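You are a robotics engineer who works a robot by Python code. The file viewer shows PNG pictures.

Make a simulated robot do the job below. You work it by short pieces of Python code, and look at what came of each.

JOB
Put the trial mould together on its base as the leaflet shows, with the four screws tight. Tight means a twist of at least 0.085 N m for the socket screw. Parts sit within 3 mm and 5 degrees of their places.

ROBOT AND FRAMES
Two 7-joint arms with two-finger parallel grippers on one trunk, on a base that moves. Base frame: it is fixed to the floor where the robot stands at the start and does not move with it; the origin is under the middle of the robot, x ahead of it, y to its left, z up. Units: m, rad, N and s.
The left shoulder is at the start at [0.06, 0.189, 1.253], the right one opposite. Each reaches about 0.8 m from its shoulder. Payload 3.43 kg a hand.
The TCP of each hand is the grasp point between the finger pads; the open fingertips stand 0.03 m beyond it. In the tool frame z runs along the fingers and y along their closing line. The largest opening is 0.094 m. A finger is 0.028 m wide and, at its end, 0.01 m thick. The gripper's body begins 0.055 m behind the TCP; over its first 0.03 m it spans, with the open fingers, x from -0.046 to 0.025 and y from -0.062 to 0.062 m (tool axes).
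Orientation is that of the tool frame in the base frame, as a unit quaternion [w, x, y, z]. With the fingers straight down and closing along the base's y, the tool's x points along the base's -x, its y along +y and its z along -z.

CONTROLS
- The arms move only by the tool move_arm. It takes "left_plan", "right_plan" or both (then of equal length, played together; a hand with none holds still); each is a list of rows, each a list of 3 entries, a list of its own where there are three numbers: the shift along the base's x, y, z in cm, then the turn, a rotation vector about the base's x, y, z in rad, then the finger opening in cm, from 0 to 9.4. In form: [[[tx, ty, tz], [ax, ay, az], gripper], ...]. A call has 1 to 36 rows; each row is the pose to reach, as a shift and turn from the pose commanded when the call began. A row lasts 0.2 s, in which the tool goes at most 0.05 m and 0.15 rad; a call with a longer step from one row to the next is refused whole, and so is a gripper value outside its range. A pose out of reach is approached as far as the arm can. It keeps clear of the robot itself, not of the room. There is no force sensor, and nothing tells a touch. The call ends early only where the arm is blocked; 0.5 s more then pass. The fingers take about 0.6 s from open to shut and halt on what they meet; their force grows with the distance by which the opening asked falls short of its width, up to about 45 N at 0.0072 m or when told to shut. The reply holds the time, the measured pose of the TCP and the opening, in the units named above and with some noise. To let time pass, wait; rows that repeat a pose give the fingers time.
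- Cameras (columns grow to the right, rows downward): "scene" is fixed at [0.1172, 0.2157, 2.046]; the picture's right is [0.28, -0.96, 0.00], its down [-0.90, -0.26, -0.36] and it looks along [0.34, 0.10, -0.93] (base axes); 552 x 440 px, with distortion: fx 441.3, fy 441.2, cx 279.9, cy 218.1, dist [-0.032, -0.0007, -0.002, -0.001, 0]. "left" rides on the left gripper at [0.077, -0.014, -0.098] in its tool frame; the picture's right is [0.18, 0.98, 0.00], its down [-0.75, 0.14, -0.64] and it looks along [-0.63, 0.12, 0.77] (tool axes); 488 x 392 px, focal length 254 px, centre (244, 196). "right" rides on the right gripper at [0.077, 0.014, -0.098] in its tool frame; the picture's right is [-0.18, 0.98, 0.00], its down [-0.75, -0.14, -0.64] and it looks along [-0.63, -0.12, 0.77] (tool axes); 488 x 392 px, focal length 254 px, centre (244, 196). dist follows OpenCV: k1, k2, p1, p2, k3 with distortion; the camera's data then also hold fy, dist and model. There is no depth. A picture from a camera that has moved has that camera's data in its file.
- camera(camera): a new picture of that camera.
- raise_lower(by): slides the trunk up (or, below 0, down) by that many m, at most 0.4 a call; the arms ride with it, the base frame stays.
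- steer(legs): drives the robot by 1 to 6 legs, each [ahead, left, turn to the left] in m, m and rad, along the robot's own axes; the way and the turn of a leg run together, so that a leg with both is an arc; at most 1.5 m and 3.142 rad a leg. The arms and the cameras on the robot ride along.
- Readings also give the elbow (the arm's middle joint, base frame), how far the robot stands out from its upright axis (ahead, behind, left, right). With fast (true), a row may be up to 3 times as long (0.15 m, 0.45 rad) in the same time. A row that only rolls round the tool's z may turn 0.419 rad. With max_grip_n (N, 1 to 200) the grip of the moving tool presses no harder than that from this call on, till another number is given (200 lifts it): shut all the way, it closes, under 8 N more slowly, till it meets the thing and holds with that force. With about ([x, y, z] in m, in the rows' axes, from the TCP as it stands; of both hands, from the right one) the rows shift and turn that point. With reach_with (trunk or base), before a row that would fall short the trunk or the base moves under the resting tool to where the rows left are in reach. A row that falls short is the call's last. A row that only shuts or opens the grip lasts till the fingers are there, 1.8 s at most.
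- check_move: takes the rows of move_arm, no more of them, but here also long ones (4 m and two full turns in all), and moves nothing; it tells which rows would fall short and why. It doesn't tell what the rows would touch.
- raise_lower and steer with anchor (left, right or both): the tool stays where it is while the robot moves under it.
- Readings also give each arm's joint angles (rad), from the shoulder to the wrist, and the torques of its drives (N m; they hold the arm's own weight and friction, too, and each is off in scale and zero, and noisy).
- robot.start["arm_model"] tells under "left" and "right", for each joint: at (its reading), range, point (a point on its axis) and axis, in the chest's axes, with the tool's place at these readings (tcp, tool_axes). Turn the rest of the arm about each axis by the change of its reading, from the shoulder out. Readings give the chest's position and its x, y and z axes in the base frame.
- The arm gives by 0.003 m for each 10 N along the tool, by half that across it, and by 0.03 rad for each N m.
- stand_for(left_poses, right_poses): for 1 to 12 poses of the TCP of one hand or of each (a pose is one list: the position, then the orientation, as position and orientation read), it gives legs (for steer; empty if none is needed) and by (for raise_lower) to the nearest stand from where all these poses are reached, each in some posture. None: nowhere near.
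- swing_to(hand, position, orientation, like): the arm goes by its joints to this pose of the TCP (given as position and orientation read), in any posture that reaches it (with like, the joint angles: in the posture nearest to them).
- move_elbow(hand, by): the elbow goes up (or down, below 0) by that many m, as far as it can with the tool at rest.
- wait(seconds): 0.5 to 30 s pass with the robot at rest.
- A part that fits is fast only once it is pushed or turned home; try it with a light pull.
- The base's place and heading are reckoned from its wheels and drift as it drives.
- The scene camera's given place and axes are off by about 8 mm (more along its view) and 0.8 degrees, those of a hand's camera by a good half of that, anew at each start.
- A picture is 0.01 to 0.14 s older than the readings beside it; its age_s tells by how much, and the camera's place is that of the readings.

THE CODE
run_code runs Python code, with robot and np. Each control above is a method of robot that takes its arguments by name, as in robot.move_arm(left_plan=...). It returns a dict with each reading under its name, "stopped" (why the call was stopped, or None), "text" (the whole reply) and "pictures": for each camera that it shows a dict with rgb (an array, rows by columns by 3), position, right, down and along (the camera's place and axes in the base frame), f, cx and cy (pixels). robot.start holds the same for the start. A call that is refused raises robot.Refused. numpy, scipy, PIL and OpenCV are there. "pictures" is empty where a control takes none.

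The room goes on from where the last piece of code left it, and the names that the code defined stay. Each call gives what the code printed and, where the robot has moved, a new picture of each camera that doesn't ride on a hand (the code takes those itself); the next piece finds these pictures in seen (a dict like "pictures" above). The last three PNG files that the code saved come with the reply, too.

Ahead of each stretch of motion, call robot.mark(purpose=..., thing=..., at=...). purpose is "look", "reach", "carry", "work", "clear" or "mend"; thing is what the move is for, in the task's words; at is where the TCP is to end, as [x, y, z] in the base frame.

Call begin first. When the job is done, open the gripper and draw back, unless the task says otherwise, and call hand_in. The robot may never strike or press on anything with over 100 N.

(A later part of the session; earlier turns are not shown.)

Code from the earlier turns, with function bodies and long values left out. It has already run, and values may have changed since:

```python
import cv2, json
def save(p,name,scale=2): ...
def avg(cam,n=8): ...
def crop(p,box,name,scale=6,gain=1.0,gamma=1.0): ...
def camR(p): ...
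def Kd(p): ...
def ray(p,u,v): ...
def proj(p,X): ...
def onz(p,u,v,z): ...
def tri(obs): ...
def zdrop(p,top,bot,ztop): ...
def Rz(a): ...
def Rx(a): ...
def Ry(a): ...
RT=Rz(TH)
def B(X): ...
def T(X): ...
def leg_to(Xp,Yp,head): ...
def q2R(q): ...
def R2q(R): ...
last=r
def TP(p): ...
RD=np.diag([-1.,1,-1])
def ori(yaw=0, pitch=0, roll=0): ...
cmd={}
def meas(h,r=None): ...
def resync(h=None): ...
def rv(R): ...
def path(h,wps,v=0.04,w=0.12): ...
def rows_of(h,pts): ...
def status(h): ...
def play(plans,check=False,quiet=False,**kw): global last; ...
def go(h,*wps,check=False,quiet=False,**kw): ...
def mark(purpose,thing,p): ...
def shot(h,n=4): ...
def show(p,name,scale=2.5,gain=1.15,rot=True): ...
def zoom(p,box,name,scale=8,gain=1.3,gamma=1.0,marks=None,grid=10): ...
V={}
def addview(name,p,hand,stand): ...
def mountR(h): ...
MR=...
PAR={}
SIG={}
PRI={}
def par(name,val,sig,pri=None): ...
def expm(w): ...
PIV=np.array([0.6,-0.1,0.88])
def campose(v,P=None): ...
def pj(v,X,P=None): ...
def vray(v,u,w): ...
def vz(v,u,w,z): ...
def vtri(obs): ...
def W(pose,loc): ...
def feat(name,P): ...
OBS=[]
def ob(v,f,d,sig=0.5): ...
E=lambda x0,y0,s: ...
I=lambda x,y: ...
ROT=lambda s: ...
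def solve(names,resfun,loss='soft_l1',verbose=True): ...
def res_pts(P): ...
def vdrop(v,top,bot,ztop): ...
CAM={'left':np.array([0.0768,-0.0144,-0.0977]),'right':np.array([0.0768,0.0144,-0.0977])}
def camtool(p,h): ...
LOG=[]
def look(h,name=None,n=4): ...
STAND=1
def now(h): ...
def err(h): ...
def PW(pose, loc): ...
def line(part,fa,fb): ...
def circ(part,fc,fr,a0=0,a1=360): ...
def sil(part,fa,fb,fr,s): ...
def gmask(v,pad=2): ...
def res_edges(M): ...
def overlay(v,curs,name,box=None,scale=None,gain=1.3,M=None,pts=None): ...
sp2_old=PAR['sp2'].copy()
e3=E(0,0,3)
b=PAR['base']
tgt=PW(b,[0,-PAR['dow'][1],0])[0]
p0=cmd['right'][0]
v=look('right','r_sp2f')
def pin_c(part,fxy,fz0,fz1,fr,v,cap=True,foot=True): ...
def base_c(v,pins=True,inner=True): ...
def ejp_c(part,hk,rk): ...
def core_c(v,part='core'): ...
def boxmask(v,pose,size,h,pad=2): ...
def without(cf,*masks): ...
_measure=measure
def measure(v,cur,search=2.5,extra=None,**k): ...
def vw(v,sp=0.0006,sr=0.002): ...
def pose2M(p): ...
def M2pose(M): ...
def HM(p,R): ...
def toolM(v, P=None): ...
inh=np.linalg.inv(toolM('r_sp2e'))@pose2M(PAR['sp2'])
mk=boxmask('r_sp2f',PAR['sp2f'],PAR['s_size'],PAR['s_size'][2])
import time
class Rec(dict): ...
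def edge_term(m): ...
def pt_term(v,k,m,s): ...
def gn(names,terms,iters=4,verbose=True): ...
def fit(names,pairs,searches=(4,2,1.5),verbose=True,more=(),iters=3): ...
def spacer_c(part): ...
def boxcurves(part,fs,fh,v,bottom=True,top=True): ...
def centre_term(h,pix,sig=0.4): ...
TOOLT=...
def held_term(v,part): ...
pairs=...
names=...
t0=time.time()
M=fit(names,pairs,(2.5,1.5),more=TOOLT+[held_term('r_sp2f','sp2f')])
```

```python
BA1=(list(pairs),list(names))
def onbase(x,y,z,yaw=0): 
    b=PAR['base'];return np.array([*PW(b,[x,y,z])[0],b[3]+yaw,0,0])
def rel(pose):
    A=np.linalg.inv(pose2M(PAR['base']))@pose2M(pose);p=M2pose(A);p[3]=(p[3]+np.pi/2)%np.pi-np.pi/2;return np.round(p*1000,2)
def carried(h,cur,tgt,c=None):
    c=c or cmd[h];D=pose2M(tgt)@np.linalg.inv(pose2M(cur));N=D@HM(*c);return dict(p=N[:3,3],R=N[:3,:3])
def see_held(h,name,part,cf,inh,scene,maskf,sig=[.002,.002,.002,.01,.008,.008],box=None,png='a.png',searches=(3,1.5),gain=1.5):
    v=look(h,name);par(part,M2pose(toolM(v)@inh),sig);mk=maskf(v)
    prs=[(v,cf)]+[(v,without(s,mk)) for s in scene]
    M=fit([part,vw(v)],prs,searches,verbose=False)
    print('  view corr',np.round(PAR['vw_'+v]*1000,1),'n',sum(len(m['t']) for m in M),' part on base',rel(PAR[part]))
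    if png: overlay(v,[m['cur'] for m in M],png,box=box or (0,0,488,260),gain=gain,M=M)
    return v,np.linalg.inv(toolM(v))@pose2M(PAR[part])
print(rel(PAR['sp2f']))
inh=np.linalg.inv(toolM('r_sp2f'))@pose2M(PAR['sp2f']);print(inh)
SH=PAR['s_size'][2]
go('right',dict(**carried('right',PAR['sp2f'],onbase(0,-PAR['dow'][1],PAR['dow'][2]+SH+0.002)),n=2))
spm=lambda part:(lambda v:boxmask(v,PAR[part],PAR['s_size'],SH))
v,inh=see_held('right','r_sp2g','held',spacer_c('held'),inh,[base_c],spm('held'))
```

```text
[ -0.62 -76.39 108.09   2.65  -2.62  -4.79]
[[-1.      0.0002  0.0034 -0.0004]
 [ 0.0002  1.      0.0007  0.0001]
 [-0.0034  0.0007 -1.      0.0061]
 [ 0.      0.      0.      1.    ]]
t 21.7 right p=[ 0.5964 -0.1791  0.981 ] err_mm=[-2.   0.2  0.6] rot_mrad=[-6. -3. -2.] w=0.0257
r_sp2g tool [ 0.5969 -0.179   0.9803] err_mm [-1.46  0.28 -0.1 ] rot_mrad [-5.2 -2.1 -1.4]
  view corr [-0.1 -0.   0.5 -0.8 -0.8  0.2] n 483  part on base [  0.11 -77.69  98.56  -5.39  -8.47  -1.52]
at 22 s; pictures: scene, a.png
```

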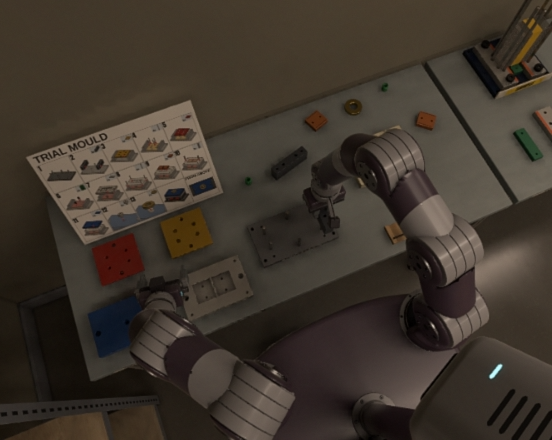

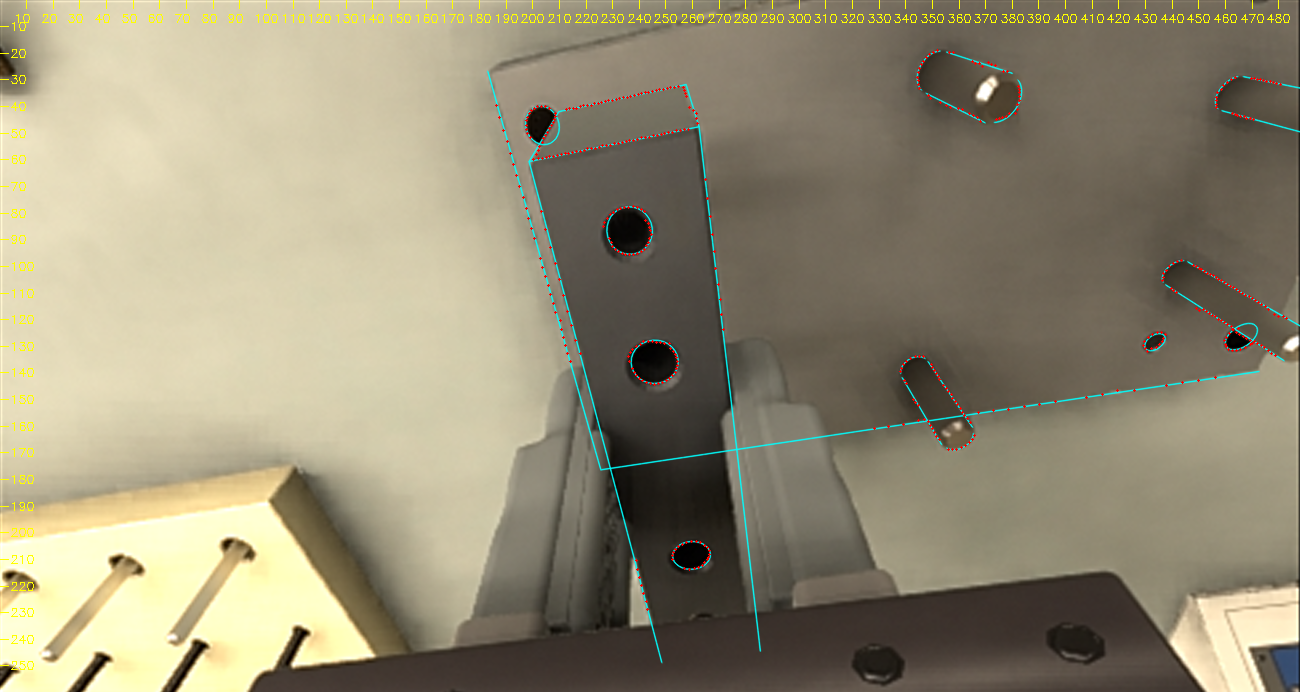

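```python
def blend(h,a,k,dz=0):
    p0,R0=cmd[h];d=a['p']-p0;return dict(p=p0+np.array([d[0]*k,d[1]*k,d[2]+dz]),R=expm(rv(a['R']@R0.T)*k*0.6)@R0)
a=blend('right',carried('right',PAR['held'],onbase(0,-PAR['dow'][1],PAR['dow'][2]+SH+0.001)),0.9)
go('right',dict(**a,n=1),dict(p=a['p']-[0,0,0.008],n=2))
v,inh=see_held('right','r_sp2h','held',spacer_c('held'),inh,[base_c],spm('held'));print(last['right_joint torques'])
z=rel(PAR['held'])[2]/1000
if z<PAR['dow'][2]+SH-0.005:
    a=blend('right',carried('right',PAR['held'],onbase(0,-PAR['dow'][1],SH)),0.7)
    go('right',dict(p=a['p']+[0,0,.008],R=a['R'],v=0.013),dict(p=a['p']-[0,0,0.002],n=2))
    v,inh=see_held('right','r_sp2i','held',spacer_c('held'),inh,[base_c],spm('held'),png='b.png');print(last['right_joint torques'])
```

```text
t 22.7 right p=[ 0.5962 -0.179   0.9714] err_mm=[-2.1 -0.4 -0. ] rot_mrad=[ 2. -4. -1.] w=0.0257
r_sp2h tool [ 0.5962 -0.1784  0.9718] err_mm [-2.09  0.15  0.35] rot_mrad [ 0.6 -2.7 -2.2]
  view corr [ 0.2  0.2 -0.1 -0.3 -2.5  0.3] n 493  part on base [ -0.16 -76.74  89.56  -2.61   3.18  -3.18]
[1.07, -13.31, -9.79, -4.45, -0.15, -0.24, 0.13]
t 24.0 right p=[ 0.5964 -0.1802  0.9257] err_mm=[-2.  -1.5  2.5] rot_mrad=[-1. -4. -4.] w=0.0257
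r_sp2i tool [ 0.5961 -0.1774  0.9252] err_mm [-2.29  1.28  1.97] rot_mrad [-1.  -4.  -3.1]
  view corr [-0.4 -0.6  1.1 -0.4 -3.1 -2.1] n 431  part on base [ -0.84 -76.75  44.15  -3.18  14.69  -4.63]
[0.3, -11.5, -7.27, -2.58, 0.18, 0.21, 0.03]
at 24 s; pictures: scene, a.png, b.png
```

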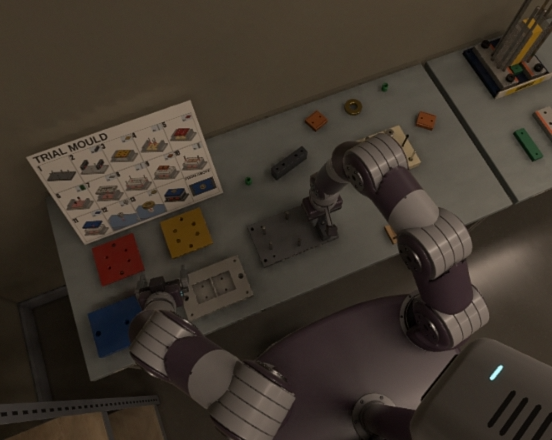

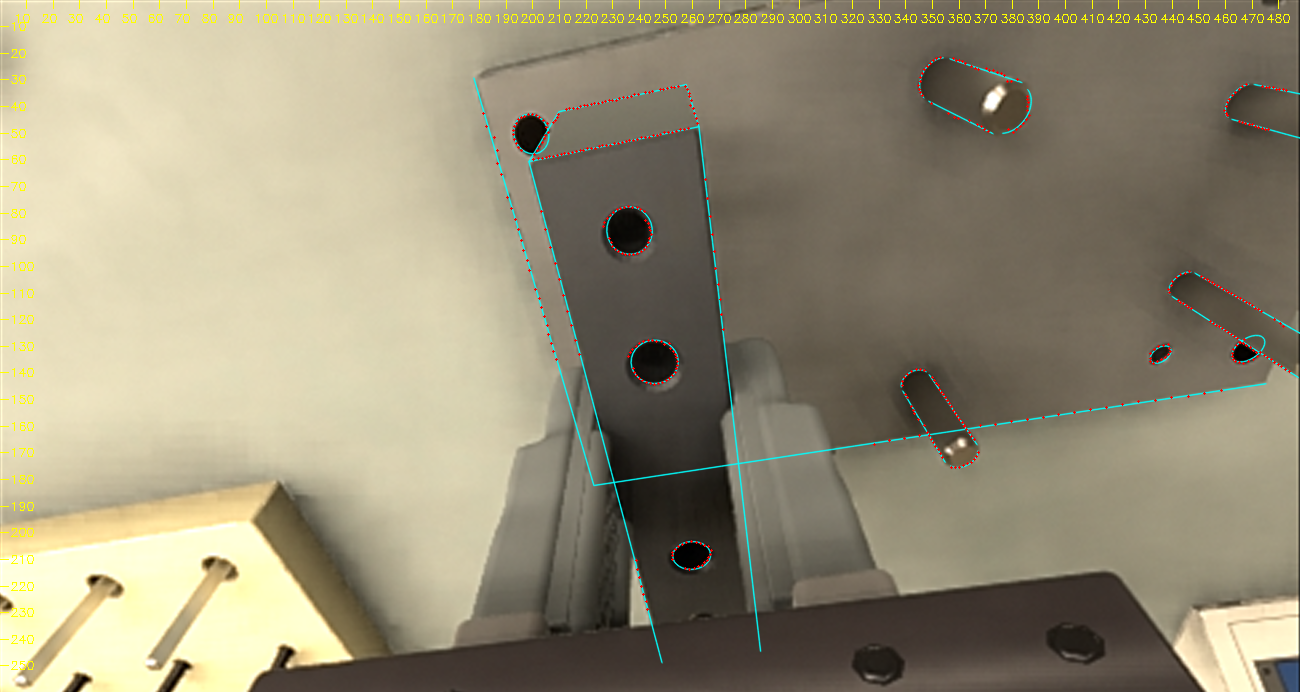

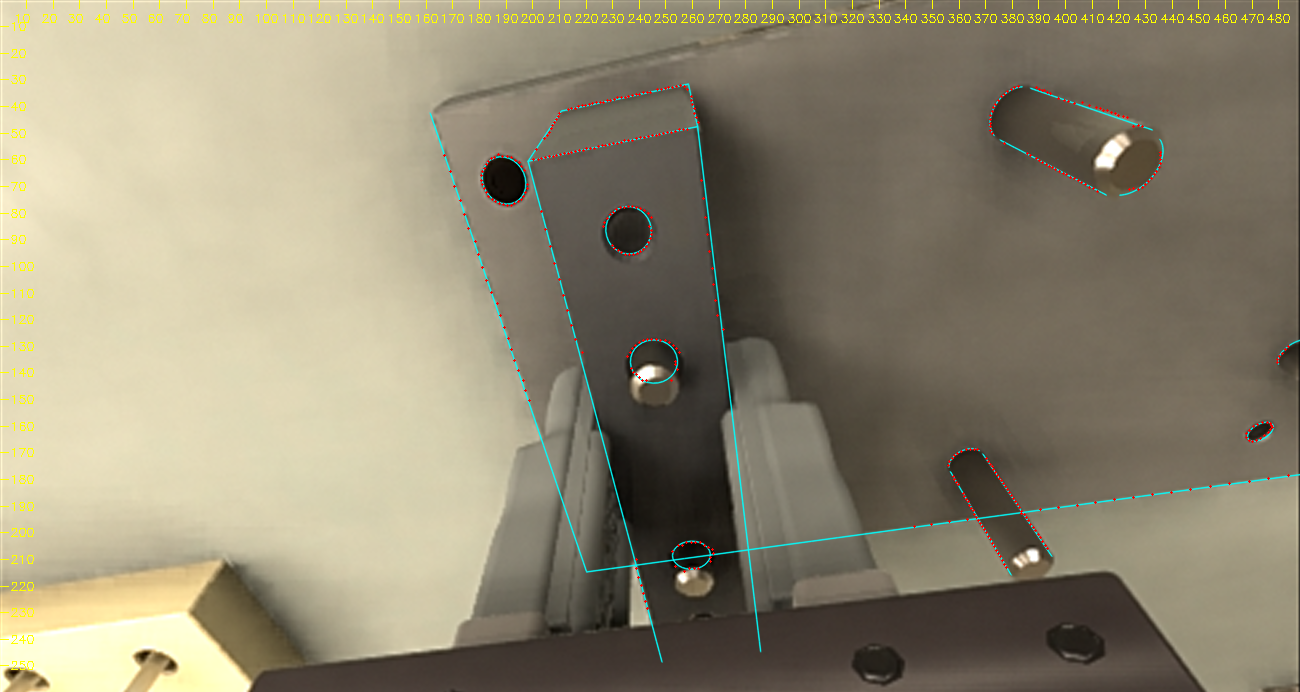

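```python
inh_sp=np.linalg.inv(toolM('r_sp2f'))@pose2M(PAR['sp2f'])
p0=cmd['right'][0]
mark('work','spacer block',p0)
go('right',dict(p=p0-[0,0,0.003],n=1));print(err('right'),last['right_joint torques'])
mark('clear','spacer block',p0+[0,0,0.06])
go('right',dict(p=p0+[0,0,0.002],g=0.046,n=2),quiet=True)
w=[dict(p=p0+[0,0,0.05],n=2),dict(p=[0.66,-0.18,1.0],R=ori(-25),n=3),dict(p=[0.79,-0.18,0.985],R=ori(-70),n=6),dict(p=[0.80,-0.18,0.96],R=ori(-74.2),n=2)]
go('right',*w,dict(p=[0.80,-0.18,0.909]),check=True)
```

```text
t 24.6 right p=[ 0.5965 -0.1801  0.9256] err_mm=[-2.  -1.4  5.4] rot_mrad=[-3. -6. -4.] w=0.0257
(array([-0.0023,  0.0014,  0.005 ]), array([-0.002 , -0.005 , -0.0034])) [0.56, -9.06, -5.58, -2.62, 0.08, -0.45, 0.02]
right right hand would fall short: row 11, 12, 13, 14, 15 (row 11: joint 6 at its end (1 is at the shoulder); short by 0.008 m and 0.052 rad; no clear posture reaches the last pose from here; it does with the base 0.1 m ahead and 0.0 to the left; it does with the tool turned by [0.209, -0.157, 0.0] rad about the base axes; with reach_with the robot looks for a place from which the rows are in reach)
at 25 s; pictures: scene
```

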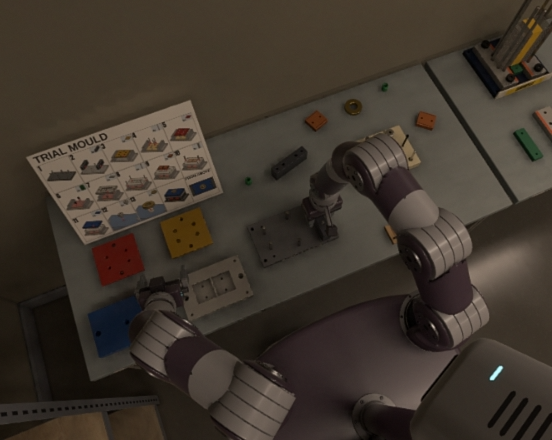

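```python
AM={h:{k:np.array(v) for k,v in robot.start['arm_model'][h].items()} for h in ['left','right']}
def chestM(r=None):
    r=r or last;return HM(T(r['chest position']),RT.T@np.array(r['chest axes']).T)
def fk(h,q,C):
    a=AM[h];R=np.eye(3);t=np.zeros(3);pts=[];ax=[]
    for i in range(7):
        pts.append(R@a['point'][i]+t);ax.append(R@a['axis'][i]);Ri=expm(a['axis'][i]/np.linalg.norm(a['axis'][i])*(q[i]-a['at'][i]))
        t=R@(a['point'][i]-Ri@a['point'][i])+t;R=R@Ri
    p=R@a['tcp']+t;Rt=R@a['tool_axes'].T
    return C[:3,:3]@p+C[:3,3],C[:3,:3]@Rt,np.array(pts)@C[:3,:3].T+C[:3,3],np.array(ax)@C[:3,:3].T
def ik(h,p,R,C,q0,iters=150,mg=0.02):
    lo,hi=AM[h]['range'].T;q=np.array(q0,float)
    for i in range(iters):
        pp,RR,pts,ax=fk(h,q,C);e=np.r_[p-pp,0.2*rv(R@RR.T)]
        if np.linalg.norm(e)<2e-5: break
        J=np.vstack([np.cross(ax,pp-pts).T,0.2*ax.T]);act=np.ones(7)
        for _ in range(3):
            Ja=J*act;dq=Ja.T@np.linalg.solve(Ja@Ja.T+1e-4*np.eye(6),e)
            bad=((q<=lo+mg+1e-9)&(dq<0))|((q>=hi-mg-1e-9)&(dq>0))
            if not bad.any(): break
            act[bad]=0
        q=np.clip(q+dq*min(1,0.2/max(1e-9,np.abs(dq).max())),lo+mg,hi-mg)
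    return q,np.linalg.norm(e)
def iks(h,p,R,C,n=12):
    rng=np.random.default_rng(0);lo,hi=AM[h]['range'].T;out=[]
    for i in range(n):
        q0=np.array([0,.5,.5,1.5,0,.3,0.]) if i==0 else np.r_[rng.uniform(-.8,.8),.6,.5,1.4,rng.uniform(lo[4:],hi[4:])]
        q,e=ik(h,p,R,C,q0)
        if e<1e-4 and not any(np.abs(q-o)[[0,4,6]].max()<.5 for o in out): out.append(q)
    return out
def standC(X,Y,z=1.255,yaw=-0.016): return HM([X,Y,z],Rz(yaw))
C=chestM();print(C)
for h in ['left','right']: print(fk(h,last[h+'_joint angles'],C)[0],meas(h)[0])
def near_pose(edge,pitch=20,yaw=0):
    R=ori(yaw,pitch);return np.array(edge)-R@np.array([-.0137,0,.0298]),R
tests=[('sp1','right',[.80,-.18,.909],ori(-74)),('sp1hi','right',[.80,-.18,.97],ori(-74)),('sp1L','left',[.80,-.18,.909],ori(-74)),('yfarL','left',[.786,.175,.905],ori()),('yfarLhi','left',[.786,.175,.97],ori()),('mfarL','left',[.671,-.102,.905],ori()),
 ('ynearR','right',*near_pose([.655,.177,.879])),('mnearR','right',*near_pose([.54,-.1,.879])),('mnearRhi','right',*near_pose([.54,-.1,.96])),('pin','right',[.66,-.517,.95],ori()),('screw','right',[.712,-.53,.97],ori()),('g1','left',[.78,-.035,.9],ori())]
for X in (.173,.21,.24):
    print('X',X)
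    for nm,h,p,R in tests: print('  ',nm,[np.round(q,2).tolist() for q in iks(h,np.array(p),R,standC(X,-.045),6)])
```

```text
[[ 0.9999  0.0131  0.0009  0.1696]
 [-0.0131  0.9999  0.0007 -0.0456]
 [-0.001  -0.0007  1.      1.2569]
 [ 0.      0.      0.      1.    ]]
[0.5809 0.2648 0.9709] [0.5818 0.265  0.9682]
[ 0.595  -0.1794  0.9279] [ 0.5962 -0.1803  0.9254]
X 0.173
   sp1 []
   sp1hi []
   sp1L []
   yfarL [[0.07, 1.43, 0.13, 0.66, 0.0, 0.92, -0.06]]
   yfarLhi [[0.07, 1.27, 0.07, 0.87, 0.0, 0.94, -0.06]]
   mfarL [[-0.49, 1.14, 0.35, 0.98, 0.0, 0.67, 0.51]]
   ynearR [[-0.91, 1.27, 0.42, 0.6, -0.44, 0.67, 1.22], [-0.91, 1.27, 0.75, 0.08, 2.78, -0.85, -2.04]]
   mnearR [[-0.57, 0.1, 1.64, 1.19, -2.03, 0.2, 2.57], [-0.57, 0.66, 0.77, 1.84, -2.73, 0.47, -2.98], [-0.57, 0.61, 0.86, 1.78, 0.43, -0.45, 0.13]]
   mnearRhi [[-0.57, -0.29, 1.64, 1.38, -1.01, 0.21, 1.52], [-0.57, -0.29, 1.64, 1.38, 2.13, -0.21, -1.62], [-0.57, 0.34, 0.77, 1.98, 0.63, -0.31, -0.08]]
   pin [[0.56, 1.08, 0.31, 0.98, -0.0, 0.77, -0.58]]
   screw []
   g1 []
X 0.21
   sp1 [[-0.12, 1.3, 0.24, 0.76, -0.0, 0.84, 1.39]]
   sp1hi [[-0.12, 1.13, 0.25, 0.87, -0.0, 0.89, 1.39]]
   sp1L []
   yfarL [[0.08, 1.21, 0.29, 0.91, 0.0, 0.73, -0.06]]
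   yfarLhi [[0.08, 1.04, 0.3, 1.02, 0.0, 0.79, -0.06]]
   mfarL [[-0.53, 1.02, 0.44, 1.13, 0.0, 0.55, 0.55]]
   ynearR [[-0.96, 1.13, 0.6, 0.65, -0.5, 0.62, 1.33], [-0.96, 1.1, 0.93, 0.16, 2.74, -0.78, -1.93]]
   mnearR [[-0.66, 0.23, 1.4, 1.51, 0.63, -0.35, 0.01], [-0.66, 0.41, 1.15, 1.69, -2.65, 0.45, -2.98]]
   mnearRhi [[-0.66, -0.29, 1.54, 1.6, -1.53, 0.21, 2.14], [-0.66, 0.44, 0.6, 2.21, -2.65, 0.45, -2.98], [-0.66, -0.29, 1.54, 1.6, 1.61, -0.21, -1.0], [-0.66, 0.28, 0.84, 2.06, 0.59, -0.38, 0.06]]
   pin [[0.6, 0.96, 0.4, 1.13, -0.0, 0.66, -0.62]]
   screw [[0.57, 1.13, 0.24, 0.9, -0.0, 0.87, -0.58]]
   g1 [[-0.32, 1.35, 0.2, 0.75, 0.0, 0.84, 0.33]]
X 0.24
   sp1 [[-0.12, 1.15, 0.36, 0.93, -0.0, 0.71, 1.4]]
   sp1hi [[-0.12, 0.99, 0.35, 1.03, -0.0, 0.77, 1.4]]
   sp1L []
   yfarL [[0.08, 1.09, 0.38, 1.06, 0.0, 0.61, -0.07]]
   yfarLhi [[0.08, 0.92, 0.38, 1.16, 0.0, 0.68, -0.07]]
   mfarL [[-0.57, 0.94, 0.5, 1.23, 0.0, 0.47, 0.58]]
   ynearR [[-1.01, 1.03, 0.73, 0.66, -0.53, 0.6, 1.42], [-1.01, 1.0, 1.03, 0.25, 2.7, -0.73, -1.83]]
   mnearR [[-0.74, 0.25, 1.36, 1.63, 0.57, -0.43, 0.17], [-0.74, 0.25, 1.37, 1.62, -2.56, 0.43, -2.98]]
   mnearRhi [[-0.74, -0.29, 1.49, 1.74, -1.82, 0.24, 2.53], [-0.74, 0.24, 0.88, 2.13, -2.56, 0.43, -2.98], [-0.74, -0.29, 1.49, 1.74, 1.32, -0.24, -0.61], [-0.74, 0.23, 0.89, 2.12, 0.59, -0.42, 0.15]]
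   pin [[0.64, 0.87, 0.46, 1.23, -0.0, 0.58, -0.66]]
   screw [[0.6, 1.01, 0.32, 1.03, -0.0, 0.77, -0.61]]
   g1 [[-0.34, 1.2, 0.31, 0.92, 0.0, 0.71, 0.35]]
at 25 s; pictures: none, as the robot has not moved
```

```python
GT=np.zeros(3)
def meas(h,r=None):
    r=r or last; return T(r[h+'_position'])+GT,RT.T@q2R(r[h+'_orientation'])
def TP(p):
    q=dict(p)
    for k in ['right','down','along']: q[k]=T(p[k])
    q['position']=T(p['position'])+GT;return q
def chestM(r=None):
    r=r or last;return HM(T(r['chest position'])+GT,RT.T@np.array(r['chest axes']).T)
def mark(purpose,thing,p): robot.mark(purpose=purpose,thing=thing,at=[round(float(v),4) for v in B(np.array(p)-GT)])
def odo():
    x,y,a=last['robot x, y, heading'];return HM(T([x,y,0])+GT,RT.T@Rz(a))
def drive(legs,**kw):
    global last,STAND
    o0=odo();last=robot.steer(legs=[[float(x) for x in l] for l in legs],**kw)
    if last['stopped']: print('STOPPED',last['text'])
    D=odo()@np.linalg.inv(o0)
    for h in cmd:
        N=D@HM(*cmd[h]);cmd[h]=(N[:3,3],N[:3,:3])
    STAND+=1;par('st%d'%STAND,np.zeros(6),[.006,.006,.0003,.0007,.0007,.012])
    print('robot at',odo()[:2,3],'yaw',rv(odo()[:3,:3])[2],[status(h) for h in cmd])
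def adopt():
    """fold the present stand's correction into the base->table transform"""
    global RT,GT
    k='st%d'%STAND;x=PAR[k];S=expm(x[3:]);f=lambda p:PIV+S@(p-PIV)+x[:3]
    RT=RT@S.T;GT=f(GT)
    for h in cmd: cmd[h]=(f(cmd[h][0]),S@cmd[h][1])
    for q in V.values():
        if q.get('stand')==STAND:
            q['position']=f(q['position']);q['R']=S@q['R']
            if 'tp' in q: q['tp']=f(q['tp']);q['tR']=S@q['tR']
    PRI[k]=PRI[k]-x;PAR[k]=np.zeros(6)
p0=cmd['right'][0]
go('right',dict(p=p0+[0,0,0.03],n=1),dict(p=[0.605,-0.179,0.99],R=ori(-8),n=1),quiet=True)
va=look('right','r_c1')
mark('reach','second spacer block',[0.80,-0.18,0.909])
drive([[0.06,0,0]])
w=[dict(p=[0.78,-0.18,0.985],R=ori(-64),n=7),dict(p=[0.80,-0.18,0.96],R=ori(-74.2),n=2)]
go('right',*w)
v=look('right','r_sp1a');show(V[v],'a.png',3,1.2,False)
vl=look('left','l_st2');show(V[vl],'b.png',2,1.2,False)
```

```text
r_c1 tool [ 0.6039 -0.177   0.9898] err_mm [-1.13  1.97 -0.19] rot_mrad [-6.1 -2.1  3.8]
robot at [ 0.227  -0.0472] yaw -0.017933079025794017 ['left p=[0.6412 0.2636 0.9678] err_mm=[-1.4  0.1 -2.4] rot_mrad=[ 0. -3. -2.] w=0.094', 'right p=[ 0.663  -0.1802  0.9899] err_mm=[-0.2 -0.2 -0.1] rot_mrad=[-6. -4.  1.] w=0.0456']
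t 30.3 right p=[ 0.803  -0.1801  0.9595] err_mm=[ 3.  -0.1 -0.5] rot_mrad=[-3.  8. -1.] w=0.0456
r_sp1a tool [ 0.8015 -0.1778  0.9584] err_mm [ 1.52  2.21 -1.63] rot_mrad [-2.8  7.2 -2.8]
l_st2 tool [0.6423 0.2628 0.969 ] err_mm [-0.32 -0.74 -1.13] rot_mrad [ 0.7 -1.7 -4.8]
at 30 s; pictures: scene, a.png, b.png
```

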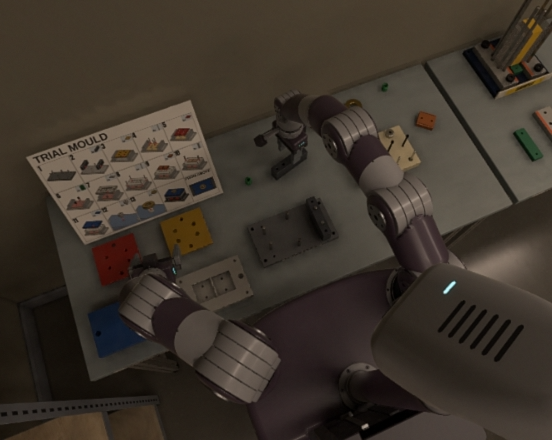

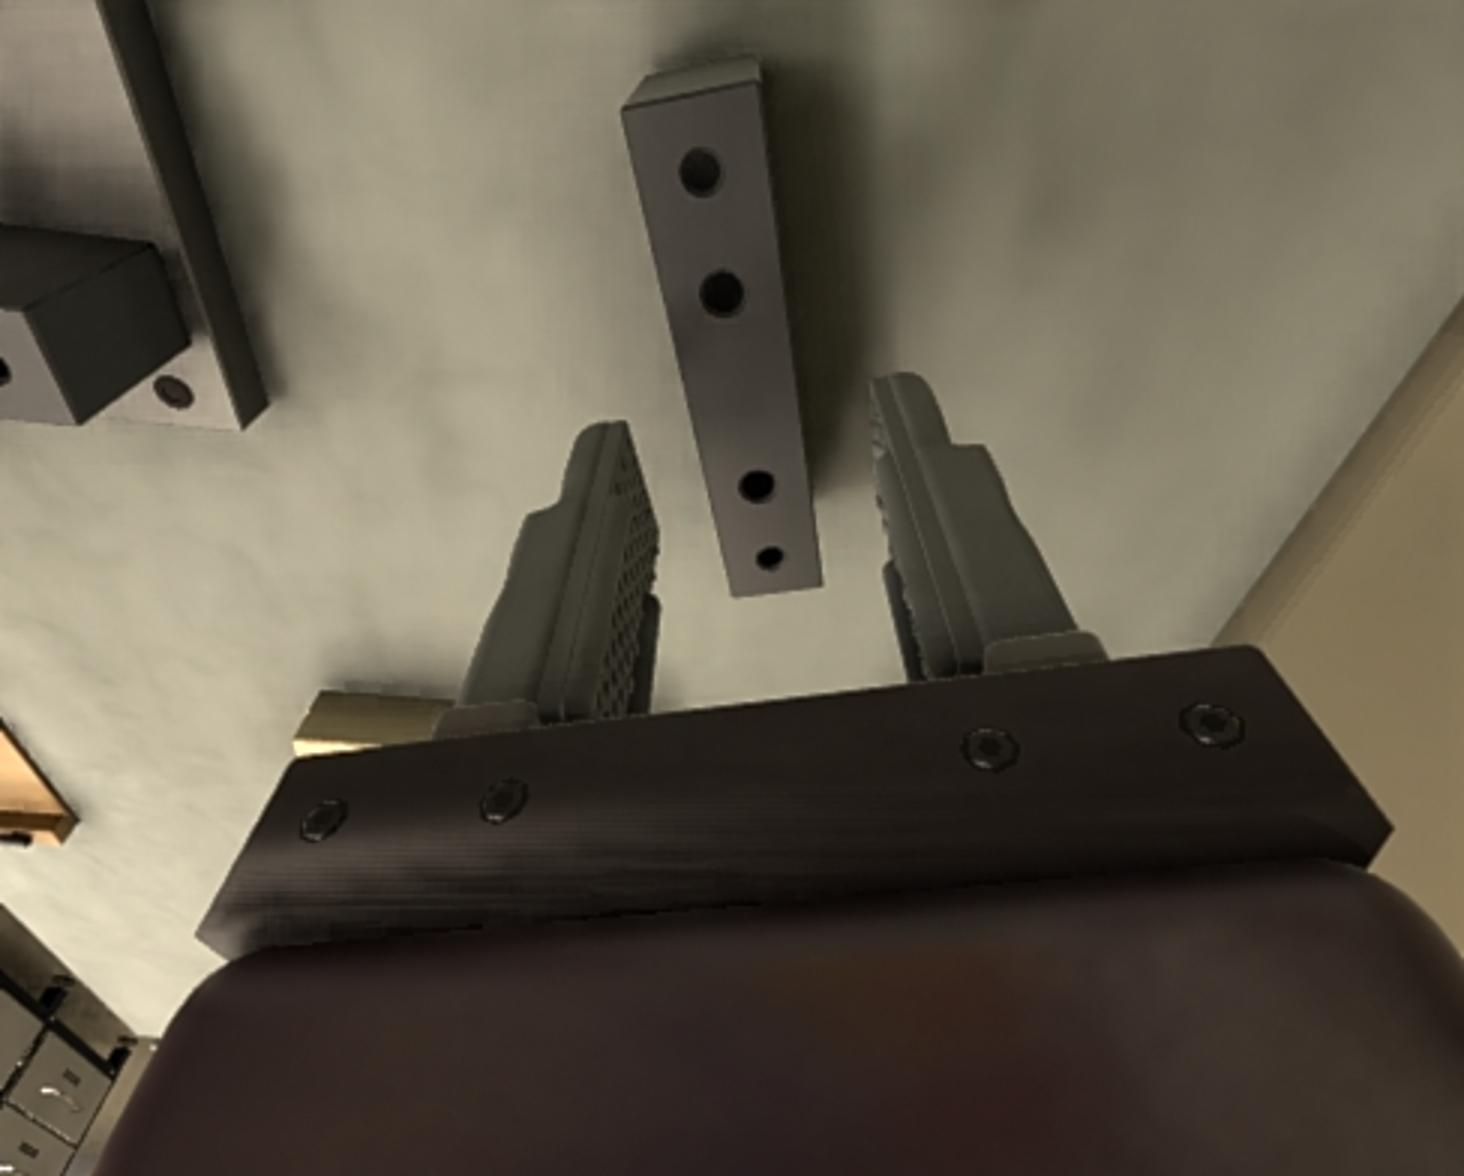

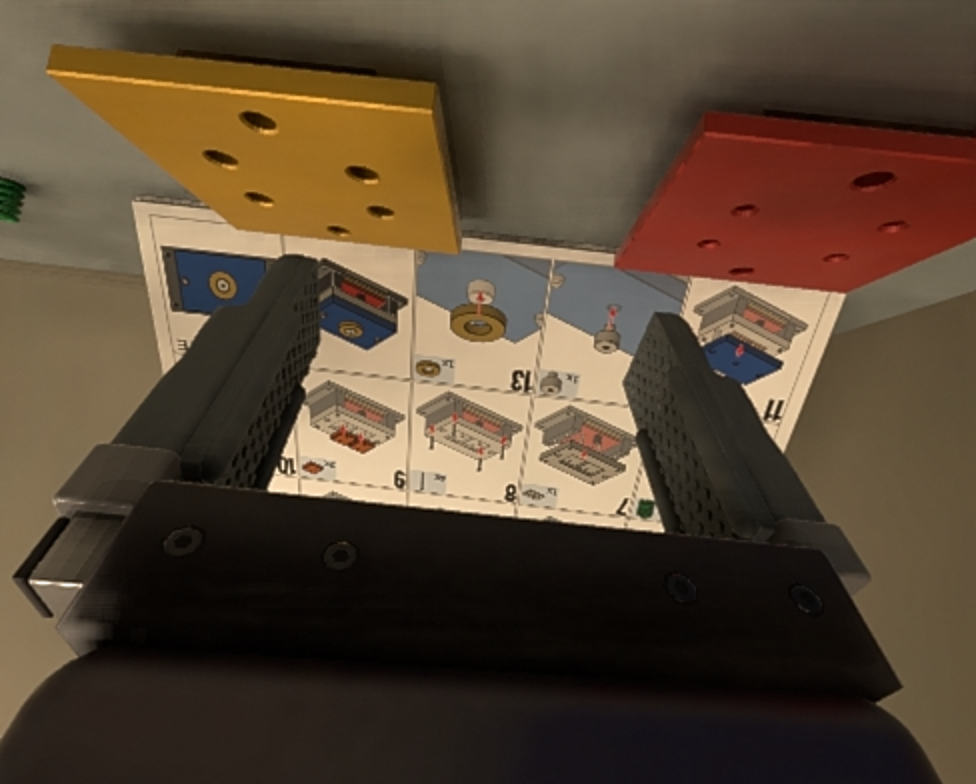

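```python
def fuse(q,h):
    pm,Rm=meas(h);tp=(q['tp']+pm)/2;tR=expm(rv(Rm@q['tR'].T)/2)@q['tR']
    q['tp'],q['tR']=tp,tR;q['position']=tp+tR@CAM[h];q['R']=tR@MR[h]
fuse(V['r_sp1a'],'right');fuse(V['l_st2'],'left')
def look(h,name=None,n=4,quiet=False):
    p=shot(h,n);name=name or '%s%d'%(h[0],len(V));q=addview(name,p,h,STAND)
    q['tp'],q['tR']=camtool(p,h);q['w']=last[h+'_gripper_width'];q['cmd']=cmd[h];fuse(q,h)
    PAR.pop('vw_'+name,None)
    if not quiet: print(name,'tool',q['tp'],'err_mm',np.round((q['tp']-cmd[h][0])*1000,2),'rot_mrad',np.round(rv(q['tR']@cmd[h][1].T)*1000,1))
    return name
def vw(v,sp=0.0005,sr=0.0015):
    if 'vw_'+v not in PAR: par('vw_'+v,np.zeros(6),[sp]*3+[sr]*3)
    return 'vw_'+v
def now(h):
    p=TP(robot.camera(camera=h)['pictures'][h]);a,b=camtool(p,h);pm,Rm=meas(h);return (a+pm)/2,expm(rv(Rm@b.T)/2)@b
par('spR',onbase(0,-PAR['dow'][1],SH)[:4],[.0003,.0003,.0002,.004])
def spacer_top(part): return lambda v: boxcurves(part,lambda P:P['s_size'],lambda P:P['s_size'][2],v)+[circ(part,lambda P,s=s:[s*P['scr'][0],0,-P['s_ch'][0]],lambda P:P['s_r'][1]) for s in(-1,1)]
base_o=lambda v:base_c(v,False,False)
hs=np.array([vz('r_sp1a',*e3(x,y),.9035) for x,y in [(700,172),(722,293),(758,486),(770,558)]]);d=hs[-1]-hs[0];par('sp1',[*hs.mean(0),np.arctan2(d[1],d[0])],[1,1,.0007,1])
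yel_c=ejp_c('yel','y_h','y_r');red_c=ejp_c('red','r_h','r_r')
M=fit(['st2','sp1',vw('r_sp1a'),vw('l_st2')],[('r_sp1a',base_o),('r_sp1a',spacer_top('spR')),('r_sp1a',spacer_c('sp1')),('l_st2',yel_c),('l_st2',red_c)],(5,3,1.5))
overlay('r_sp1a',[m['cur'] for m in M if m['v']=='r_sp1a'],'a.png',box=(0,0,300,220),M=M)
adopt()
def grasp_at(h,tg,Rg,g,thing,check,gopen=None,v=0.016,k=0.5,**kw):
    e,er=err(h);mark('reach',thing,tg)
    go(h,dict(p=tg-e*k,R=expm(-er*k)@Rg,v=v,**({'g':gopen} if gopen else {})))
    vv=look(h);print('  at target err',np.round((V[vv]['tp']-tg)*1000,1))
    if check(vv):
        go(h,dict(g=g,n=1),**kw);return look(h)
    print('NOT THERE');show(V[vv],'c.png',2,1.3,False)
def still(part,cf,nmin=60,tol=0.0025):
    def f(v):
        old=PAR[part].copy();M=fit([part],[(v,cf)],(3,1.5),verbose=False);n=sum(len(m['t']) for m in M);r=np.median(np.abs(np.concatenate([edge_term(m)[0](PAR) for m in M])))*.3
        d=PAR[part]-old;print('  moved',np.round(d*1000,1),'n',n,'res',round(r,2));return n>nmin and np.linalg.norm(d[:2])<tol and r<0.45
    return f
sp=PAR['sp1'].copy()
v=grasp_at('right',np.array([sp[0],sp[1],sp[2]+0.005]),ori(np.degrees(sp[3])),0.012,'second spacer block',still('sp1',spacer_c('sp1')))
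```

```text
st2 [-0.96 -0.04  0.   -0.47  0.34 -0.42] +- [0.46 0.41 0.24 0.57 0.63 1.15]
sp1 [  796.9   -178.63   903.48 -1302.36] +- [0.22 0.25 0.28 2.09]
vw_r_sp1a [-0.47 -0.15  0.05 -2.39  2.43  0.73] +- [0.43 0.39 0.32 1.03 1.24 1.24]
vw_l_st2 [ 0.47  0.15 -0.05  0.25 -0.4   1.17] +- [0.43 0.39 0.31 0.73 0.85 1.11]
n 868 median|r| px 0.218
t 31.5 right p=[ 0.7969 -0.1793  0.9117] err_mm=[ 1.2 -0.2  2.7] rot_mrad=[-6. 11.  6.] w=0.0456
r21 tool [ 0.7976 -0.178   0.9111] err_mm [1.79 1.12 2.08] rot_mrad [-5.9 10.8  6.2]
  at target err [0.7 0.6 2.6]
  moved [-0.   0.2  1.4 -4.1] n 241 res 0.27
t 32.0 right p=[ 0.7972 -0.1785  0.9097] err_mm=[1.4 0.7 0.7] rot_mrad=[-11.   3.  -2.] w=0.0255
r22 tool [ 0.7976 -0.1776  0.9095] err_mm [1.86 1.52 0.46] rot_mrad [-10.1   3.3  -3. ]
at 32 s; pictures: scene, a.png
```

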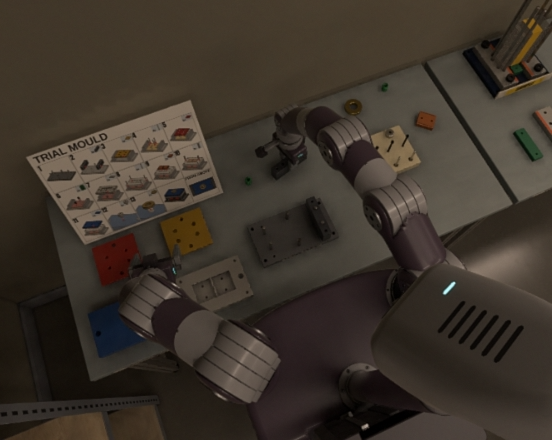

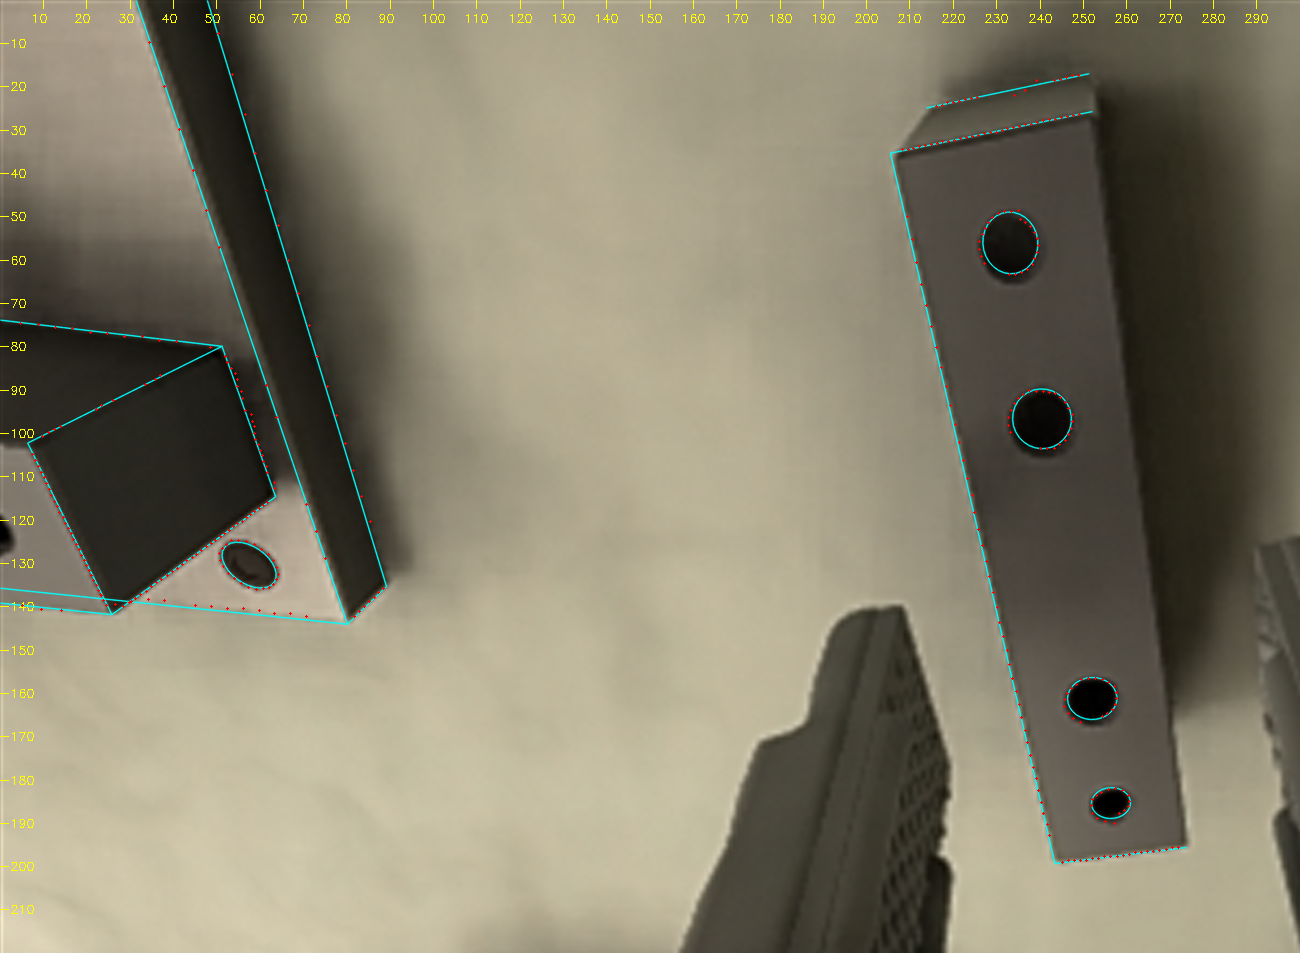

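```python
def get_inh(v,part,cf,pose0,sig=[.002,.002,.002,.01,.004,.004],held=True):
    p=np.array(list(pose0)+[0,0])[:6];par(part,p,sig)
    fit([part],[(v,cf)],(3,1.5),verbose=False,more=[held_term(v,part)] if held else [])
    A=np.linalg.inv(toolM(v))@pose2M(PAR[part]);print('in hand',np.round(A[:3,3]*1000,2),np.round(rv(A[:3,:3]@RD)*1000,1));return A
def tool_for(pose,inh):
    N=pose2M(pose)@np.linalg.inv(inh);return dict(p=N[:3,3],R=N[:3,:3])
inh=get_inh(v,'held',spacer_c('held'),PAR['sp1'])
hv=tool_for(onbase(0,PAR['dow'][1],PAR['dow'][2]+SH+0.005),inh);p0=cmd['right'][0]
mark('carry','second spacer block',hv['p']-[0,0,0.058])
go('right',dict(p=p0+[0,0,0.015],n=1),dict(p=p0+[-0.015,0.005,0.055],R=ori(-70),n=1),dict(p=[0.75,-0.15,0.995],R=ori(-55),n=2),dict(p=hv['p']+[0.008,-0.008,0.012],R=ori(-5),n=6),dict(**hv,n=2))
spR_c=spacer_top('spR')
def scene_sp(v): return base_c(v)+spR_c(v)
def mk2(v): return boxmask(v,PAR['held'],PAR['s_size'],SH)
def see_held(h,name,part,cf,inh,scene,maskf,sig=[.001,.001,.001,.004,.003,.003],box=None,png='a.png',searches=(3,1.5),gain=1.5,more=None,ssig=(0.0007,0.002)):
    v=look(h,name);par(part,M2pose(toolM(v)@inh),1);mk=maskf(v)
    def tie(P):
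        A=np.linalg.inv(inh)@np.linalg.inv(toolM(v,P))@pose2M(P[part]);R=A[:3,:3];return np.r_[A[:3,3],R[1,0],R[2,1],R[0,2]]/np.array(sig)
    prs=[(v,cf)]+[(v,without(s(v) if getattr(s,'lazy',0) else s,mk)) for s in scene]
    M=fit([part,vw(v,*ssig)],prs,searches,verbose=False,more=[(tie,1.0,5.0)]+(more or []))
    A=np.linalg.inv(inh)@np.linalg.inv(toolM(v))@pose2M(PAR[part])
    print('  view corr',np.round(PAR['vw_'+v]*1000,1),'n',sum(len(m['t']) for m in M),'slip',np.round(np.r_[A[:3,3],rv(A[:3,:3])]*1000,1),'\n  part on base',rel(PAR[part]))
    if png: overlay(v,[m['cur'] for m in M],png,box=box or (0,0,488,260),gain=gain,M=M)
    return v
def hide(cf,*parts):
    def f(v):
        ms=[boxmask(v,PAR[p],PAR[s],PAR[h][-1]) for p,s,h in parts];out=[]
        for c in cf(v):
            g=lambda P,t,o,c=c:c(P,t,o);g.masks=tuple(getattr(c,'masks',()))+tuple(ms);out.append(g)
        return out
    return f
def without(cf,*masks):
    def f(v):
        out=[]
        for c in cf(v):
            g=lambda P,t,o,c=c:c(P,t,o);g.masks=tuple(getattr(c,'masks',()))+tuple(masks);out.append(g)
        return out
    return f
SPR=('spR','s_size','s_size');SPL=('spL','s_size','s_size')
v=see_held('right','r_sp1f','held',spacer_c('held'),inh,[hide(base_c,SPR),spR_c],mk2)
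```

```text
in hand [-0.35 -0.3   6.04] [-2.5  6.5  0.5]
t 34.9 right p=[ 0.6004 -0.0233  0.9851] err_mm=[0.9 0.8 1.3] rot_mrad=[-10.  -2.   3.] w=0.0255
r_sp1f tool [ 0.6002 -0.0228  0.9851] err_mm [0.71 1.34 1.29] rot_mrad [-9.6 -2.   3.5]
  view corr [ 0.  -2.  -0.2  3.6 -0.4  3.3] n 595 slip [ 0.1  0.3 -0.3 -1.6 -0.6  0.8] 
  part on base [  0.92  77.15 102.31   7.63  -7.52  -3.12]
at 35 s; pictures: scene, a.png
```

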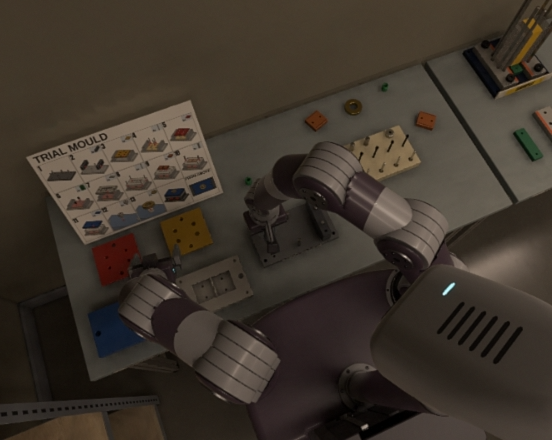

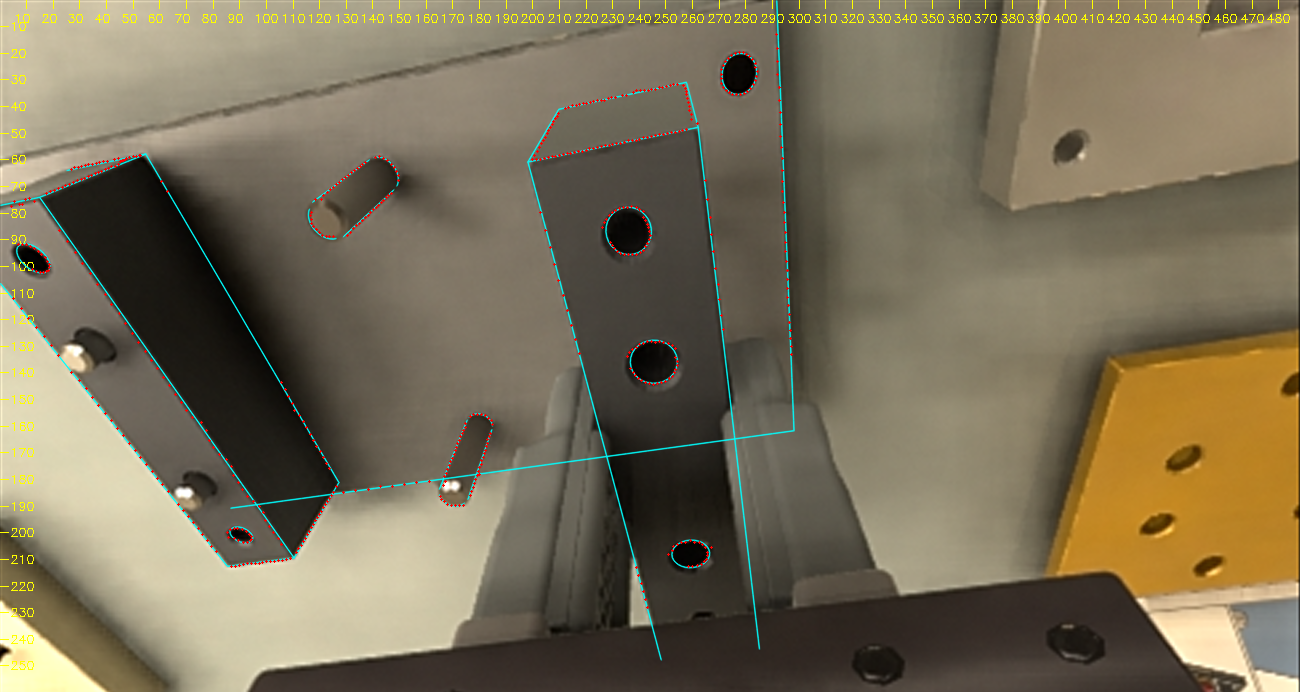

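```python
def insert_spacer(y,scene):
    a=blend('right',carried('right',PAR['held'],onbase(0,y,PAR['dow'][2]+SH+0.001)),0.9)
    go('right',dict(**a,n=1),dict(p=a['p']-[0,0,0.008],n=2))
    v=see_held('right',None,'held',spacer_c('held'),inh,scene,mk2)
    z=rel(PAR['held'])[2]/1000
    if z<PAR['dow'][2]+SH-0.005:
        a=blend('right',carried('right',PAR['held'],onbase(0,y,SH)),0.7)
        go('right',dict(p=a['p']+[0,0,.008],R=a['R'],v=0.013),dict(p=a['p']-[0,0,0.004],n=2))
        v=see_held('right',None,'held',spacer_c('held'),inh,scene,mk2,png='b.png');print(last['right_joint torques'])
insert_spacer(PAR['dow'][1],[hide(base_c,SPR),spR_c])
```

```text
t 35.9 right p=[ 0.598  -0.0235  0.9717] err_mm=[-0.6  0.9  0.6] rot_mrad=[-8. -1. -3.] w=0.0255
r24 tool [ 0.598  -0.0238  0.9716] err_mm [-0.68  0.66  0.55] rot_mrad [-8.6 -0.8 -2.2]
  view corr [ 0.8 -1.4  0.5  4.6 -2.2  3.3] n 550 slip [ 0.1  0.2 -0.6 -1.8 -0.6  2.3] 
  part on base [-0.29 76.81 89.36 -0.78 -1.68 -2.06]
t 37.2 right p=[ 0.599  -0.0256  0.9269] err_mm=[ 0.2 -1.2  5.8] rot_mrad=[-3. -2.  1.] w=0.0255
r25 tool [ 0.5989 -0.0245  0.9264] err_mm [ 0.   -0.01  5.36] rot_mrad [-3.5 -2.8 -1.7]
  view corr [-0.1 -0.4  0.3  1.9 -1.4  3. ] n 489 slip [ 0.   0.3 -0.3  2.6  0.7  0.6] 
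  part on base [-0.43 76.88 44.24 -1.87  5.94 -0.94]
[0.72, -11.52, -7.43, -3.48, 0.19, -0.93, -0.05]
at 37 s; pictures: scene, a.png, b.png
```

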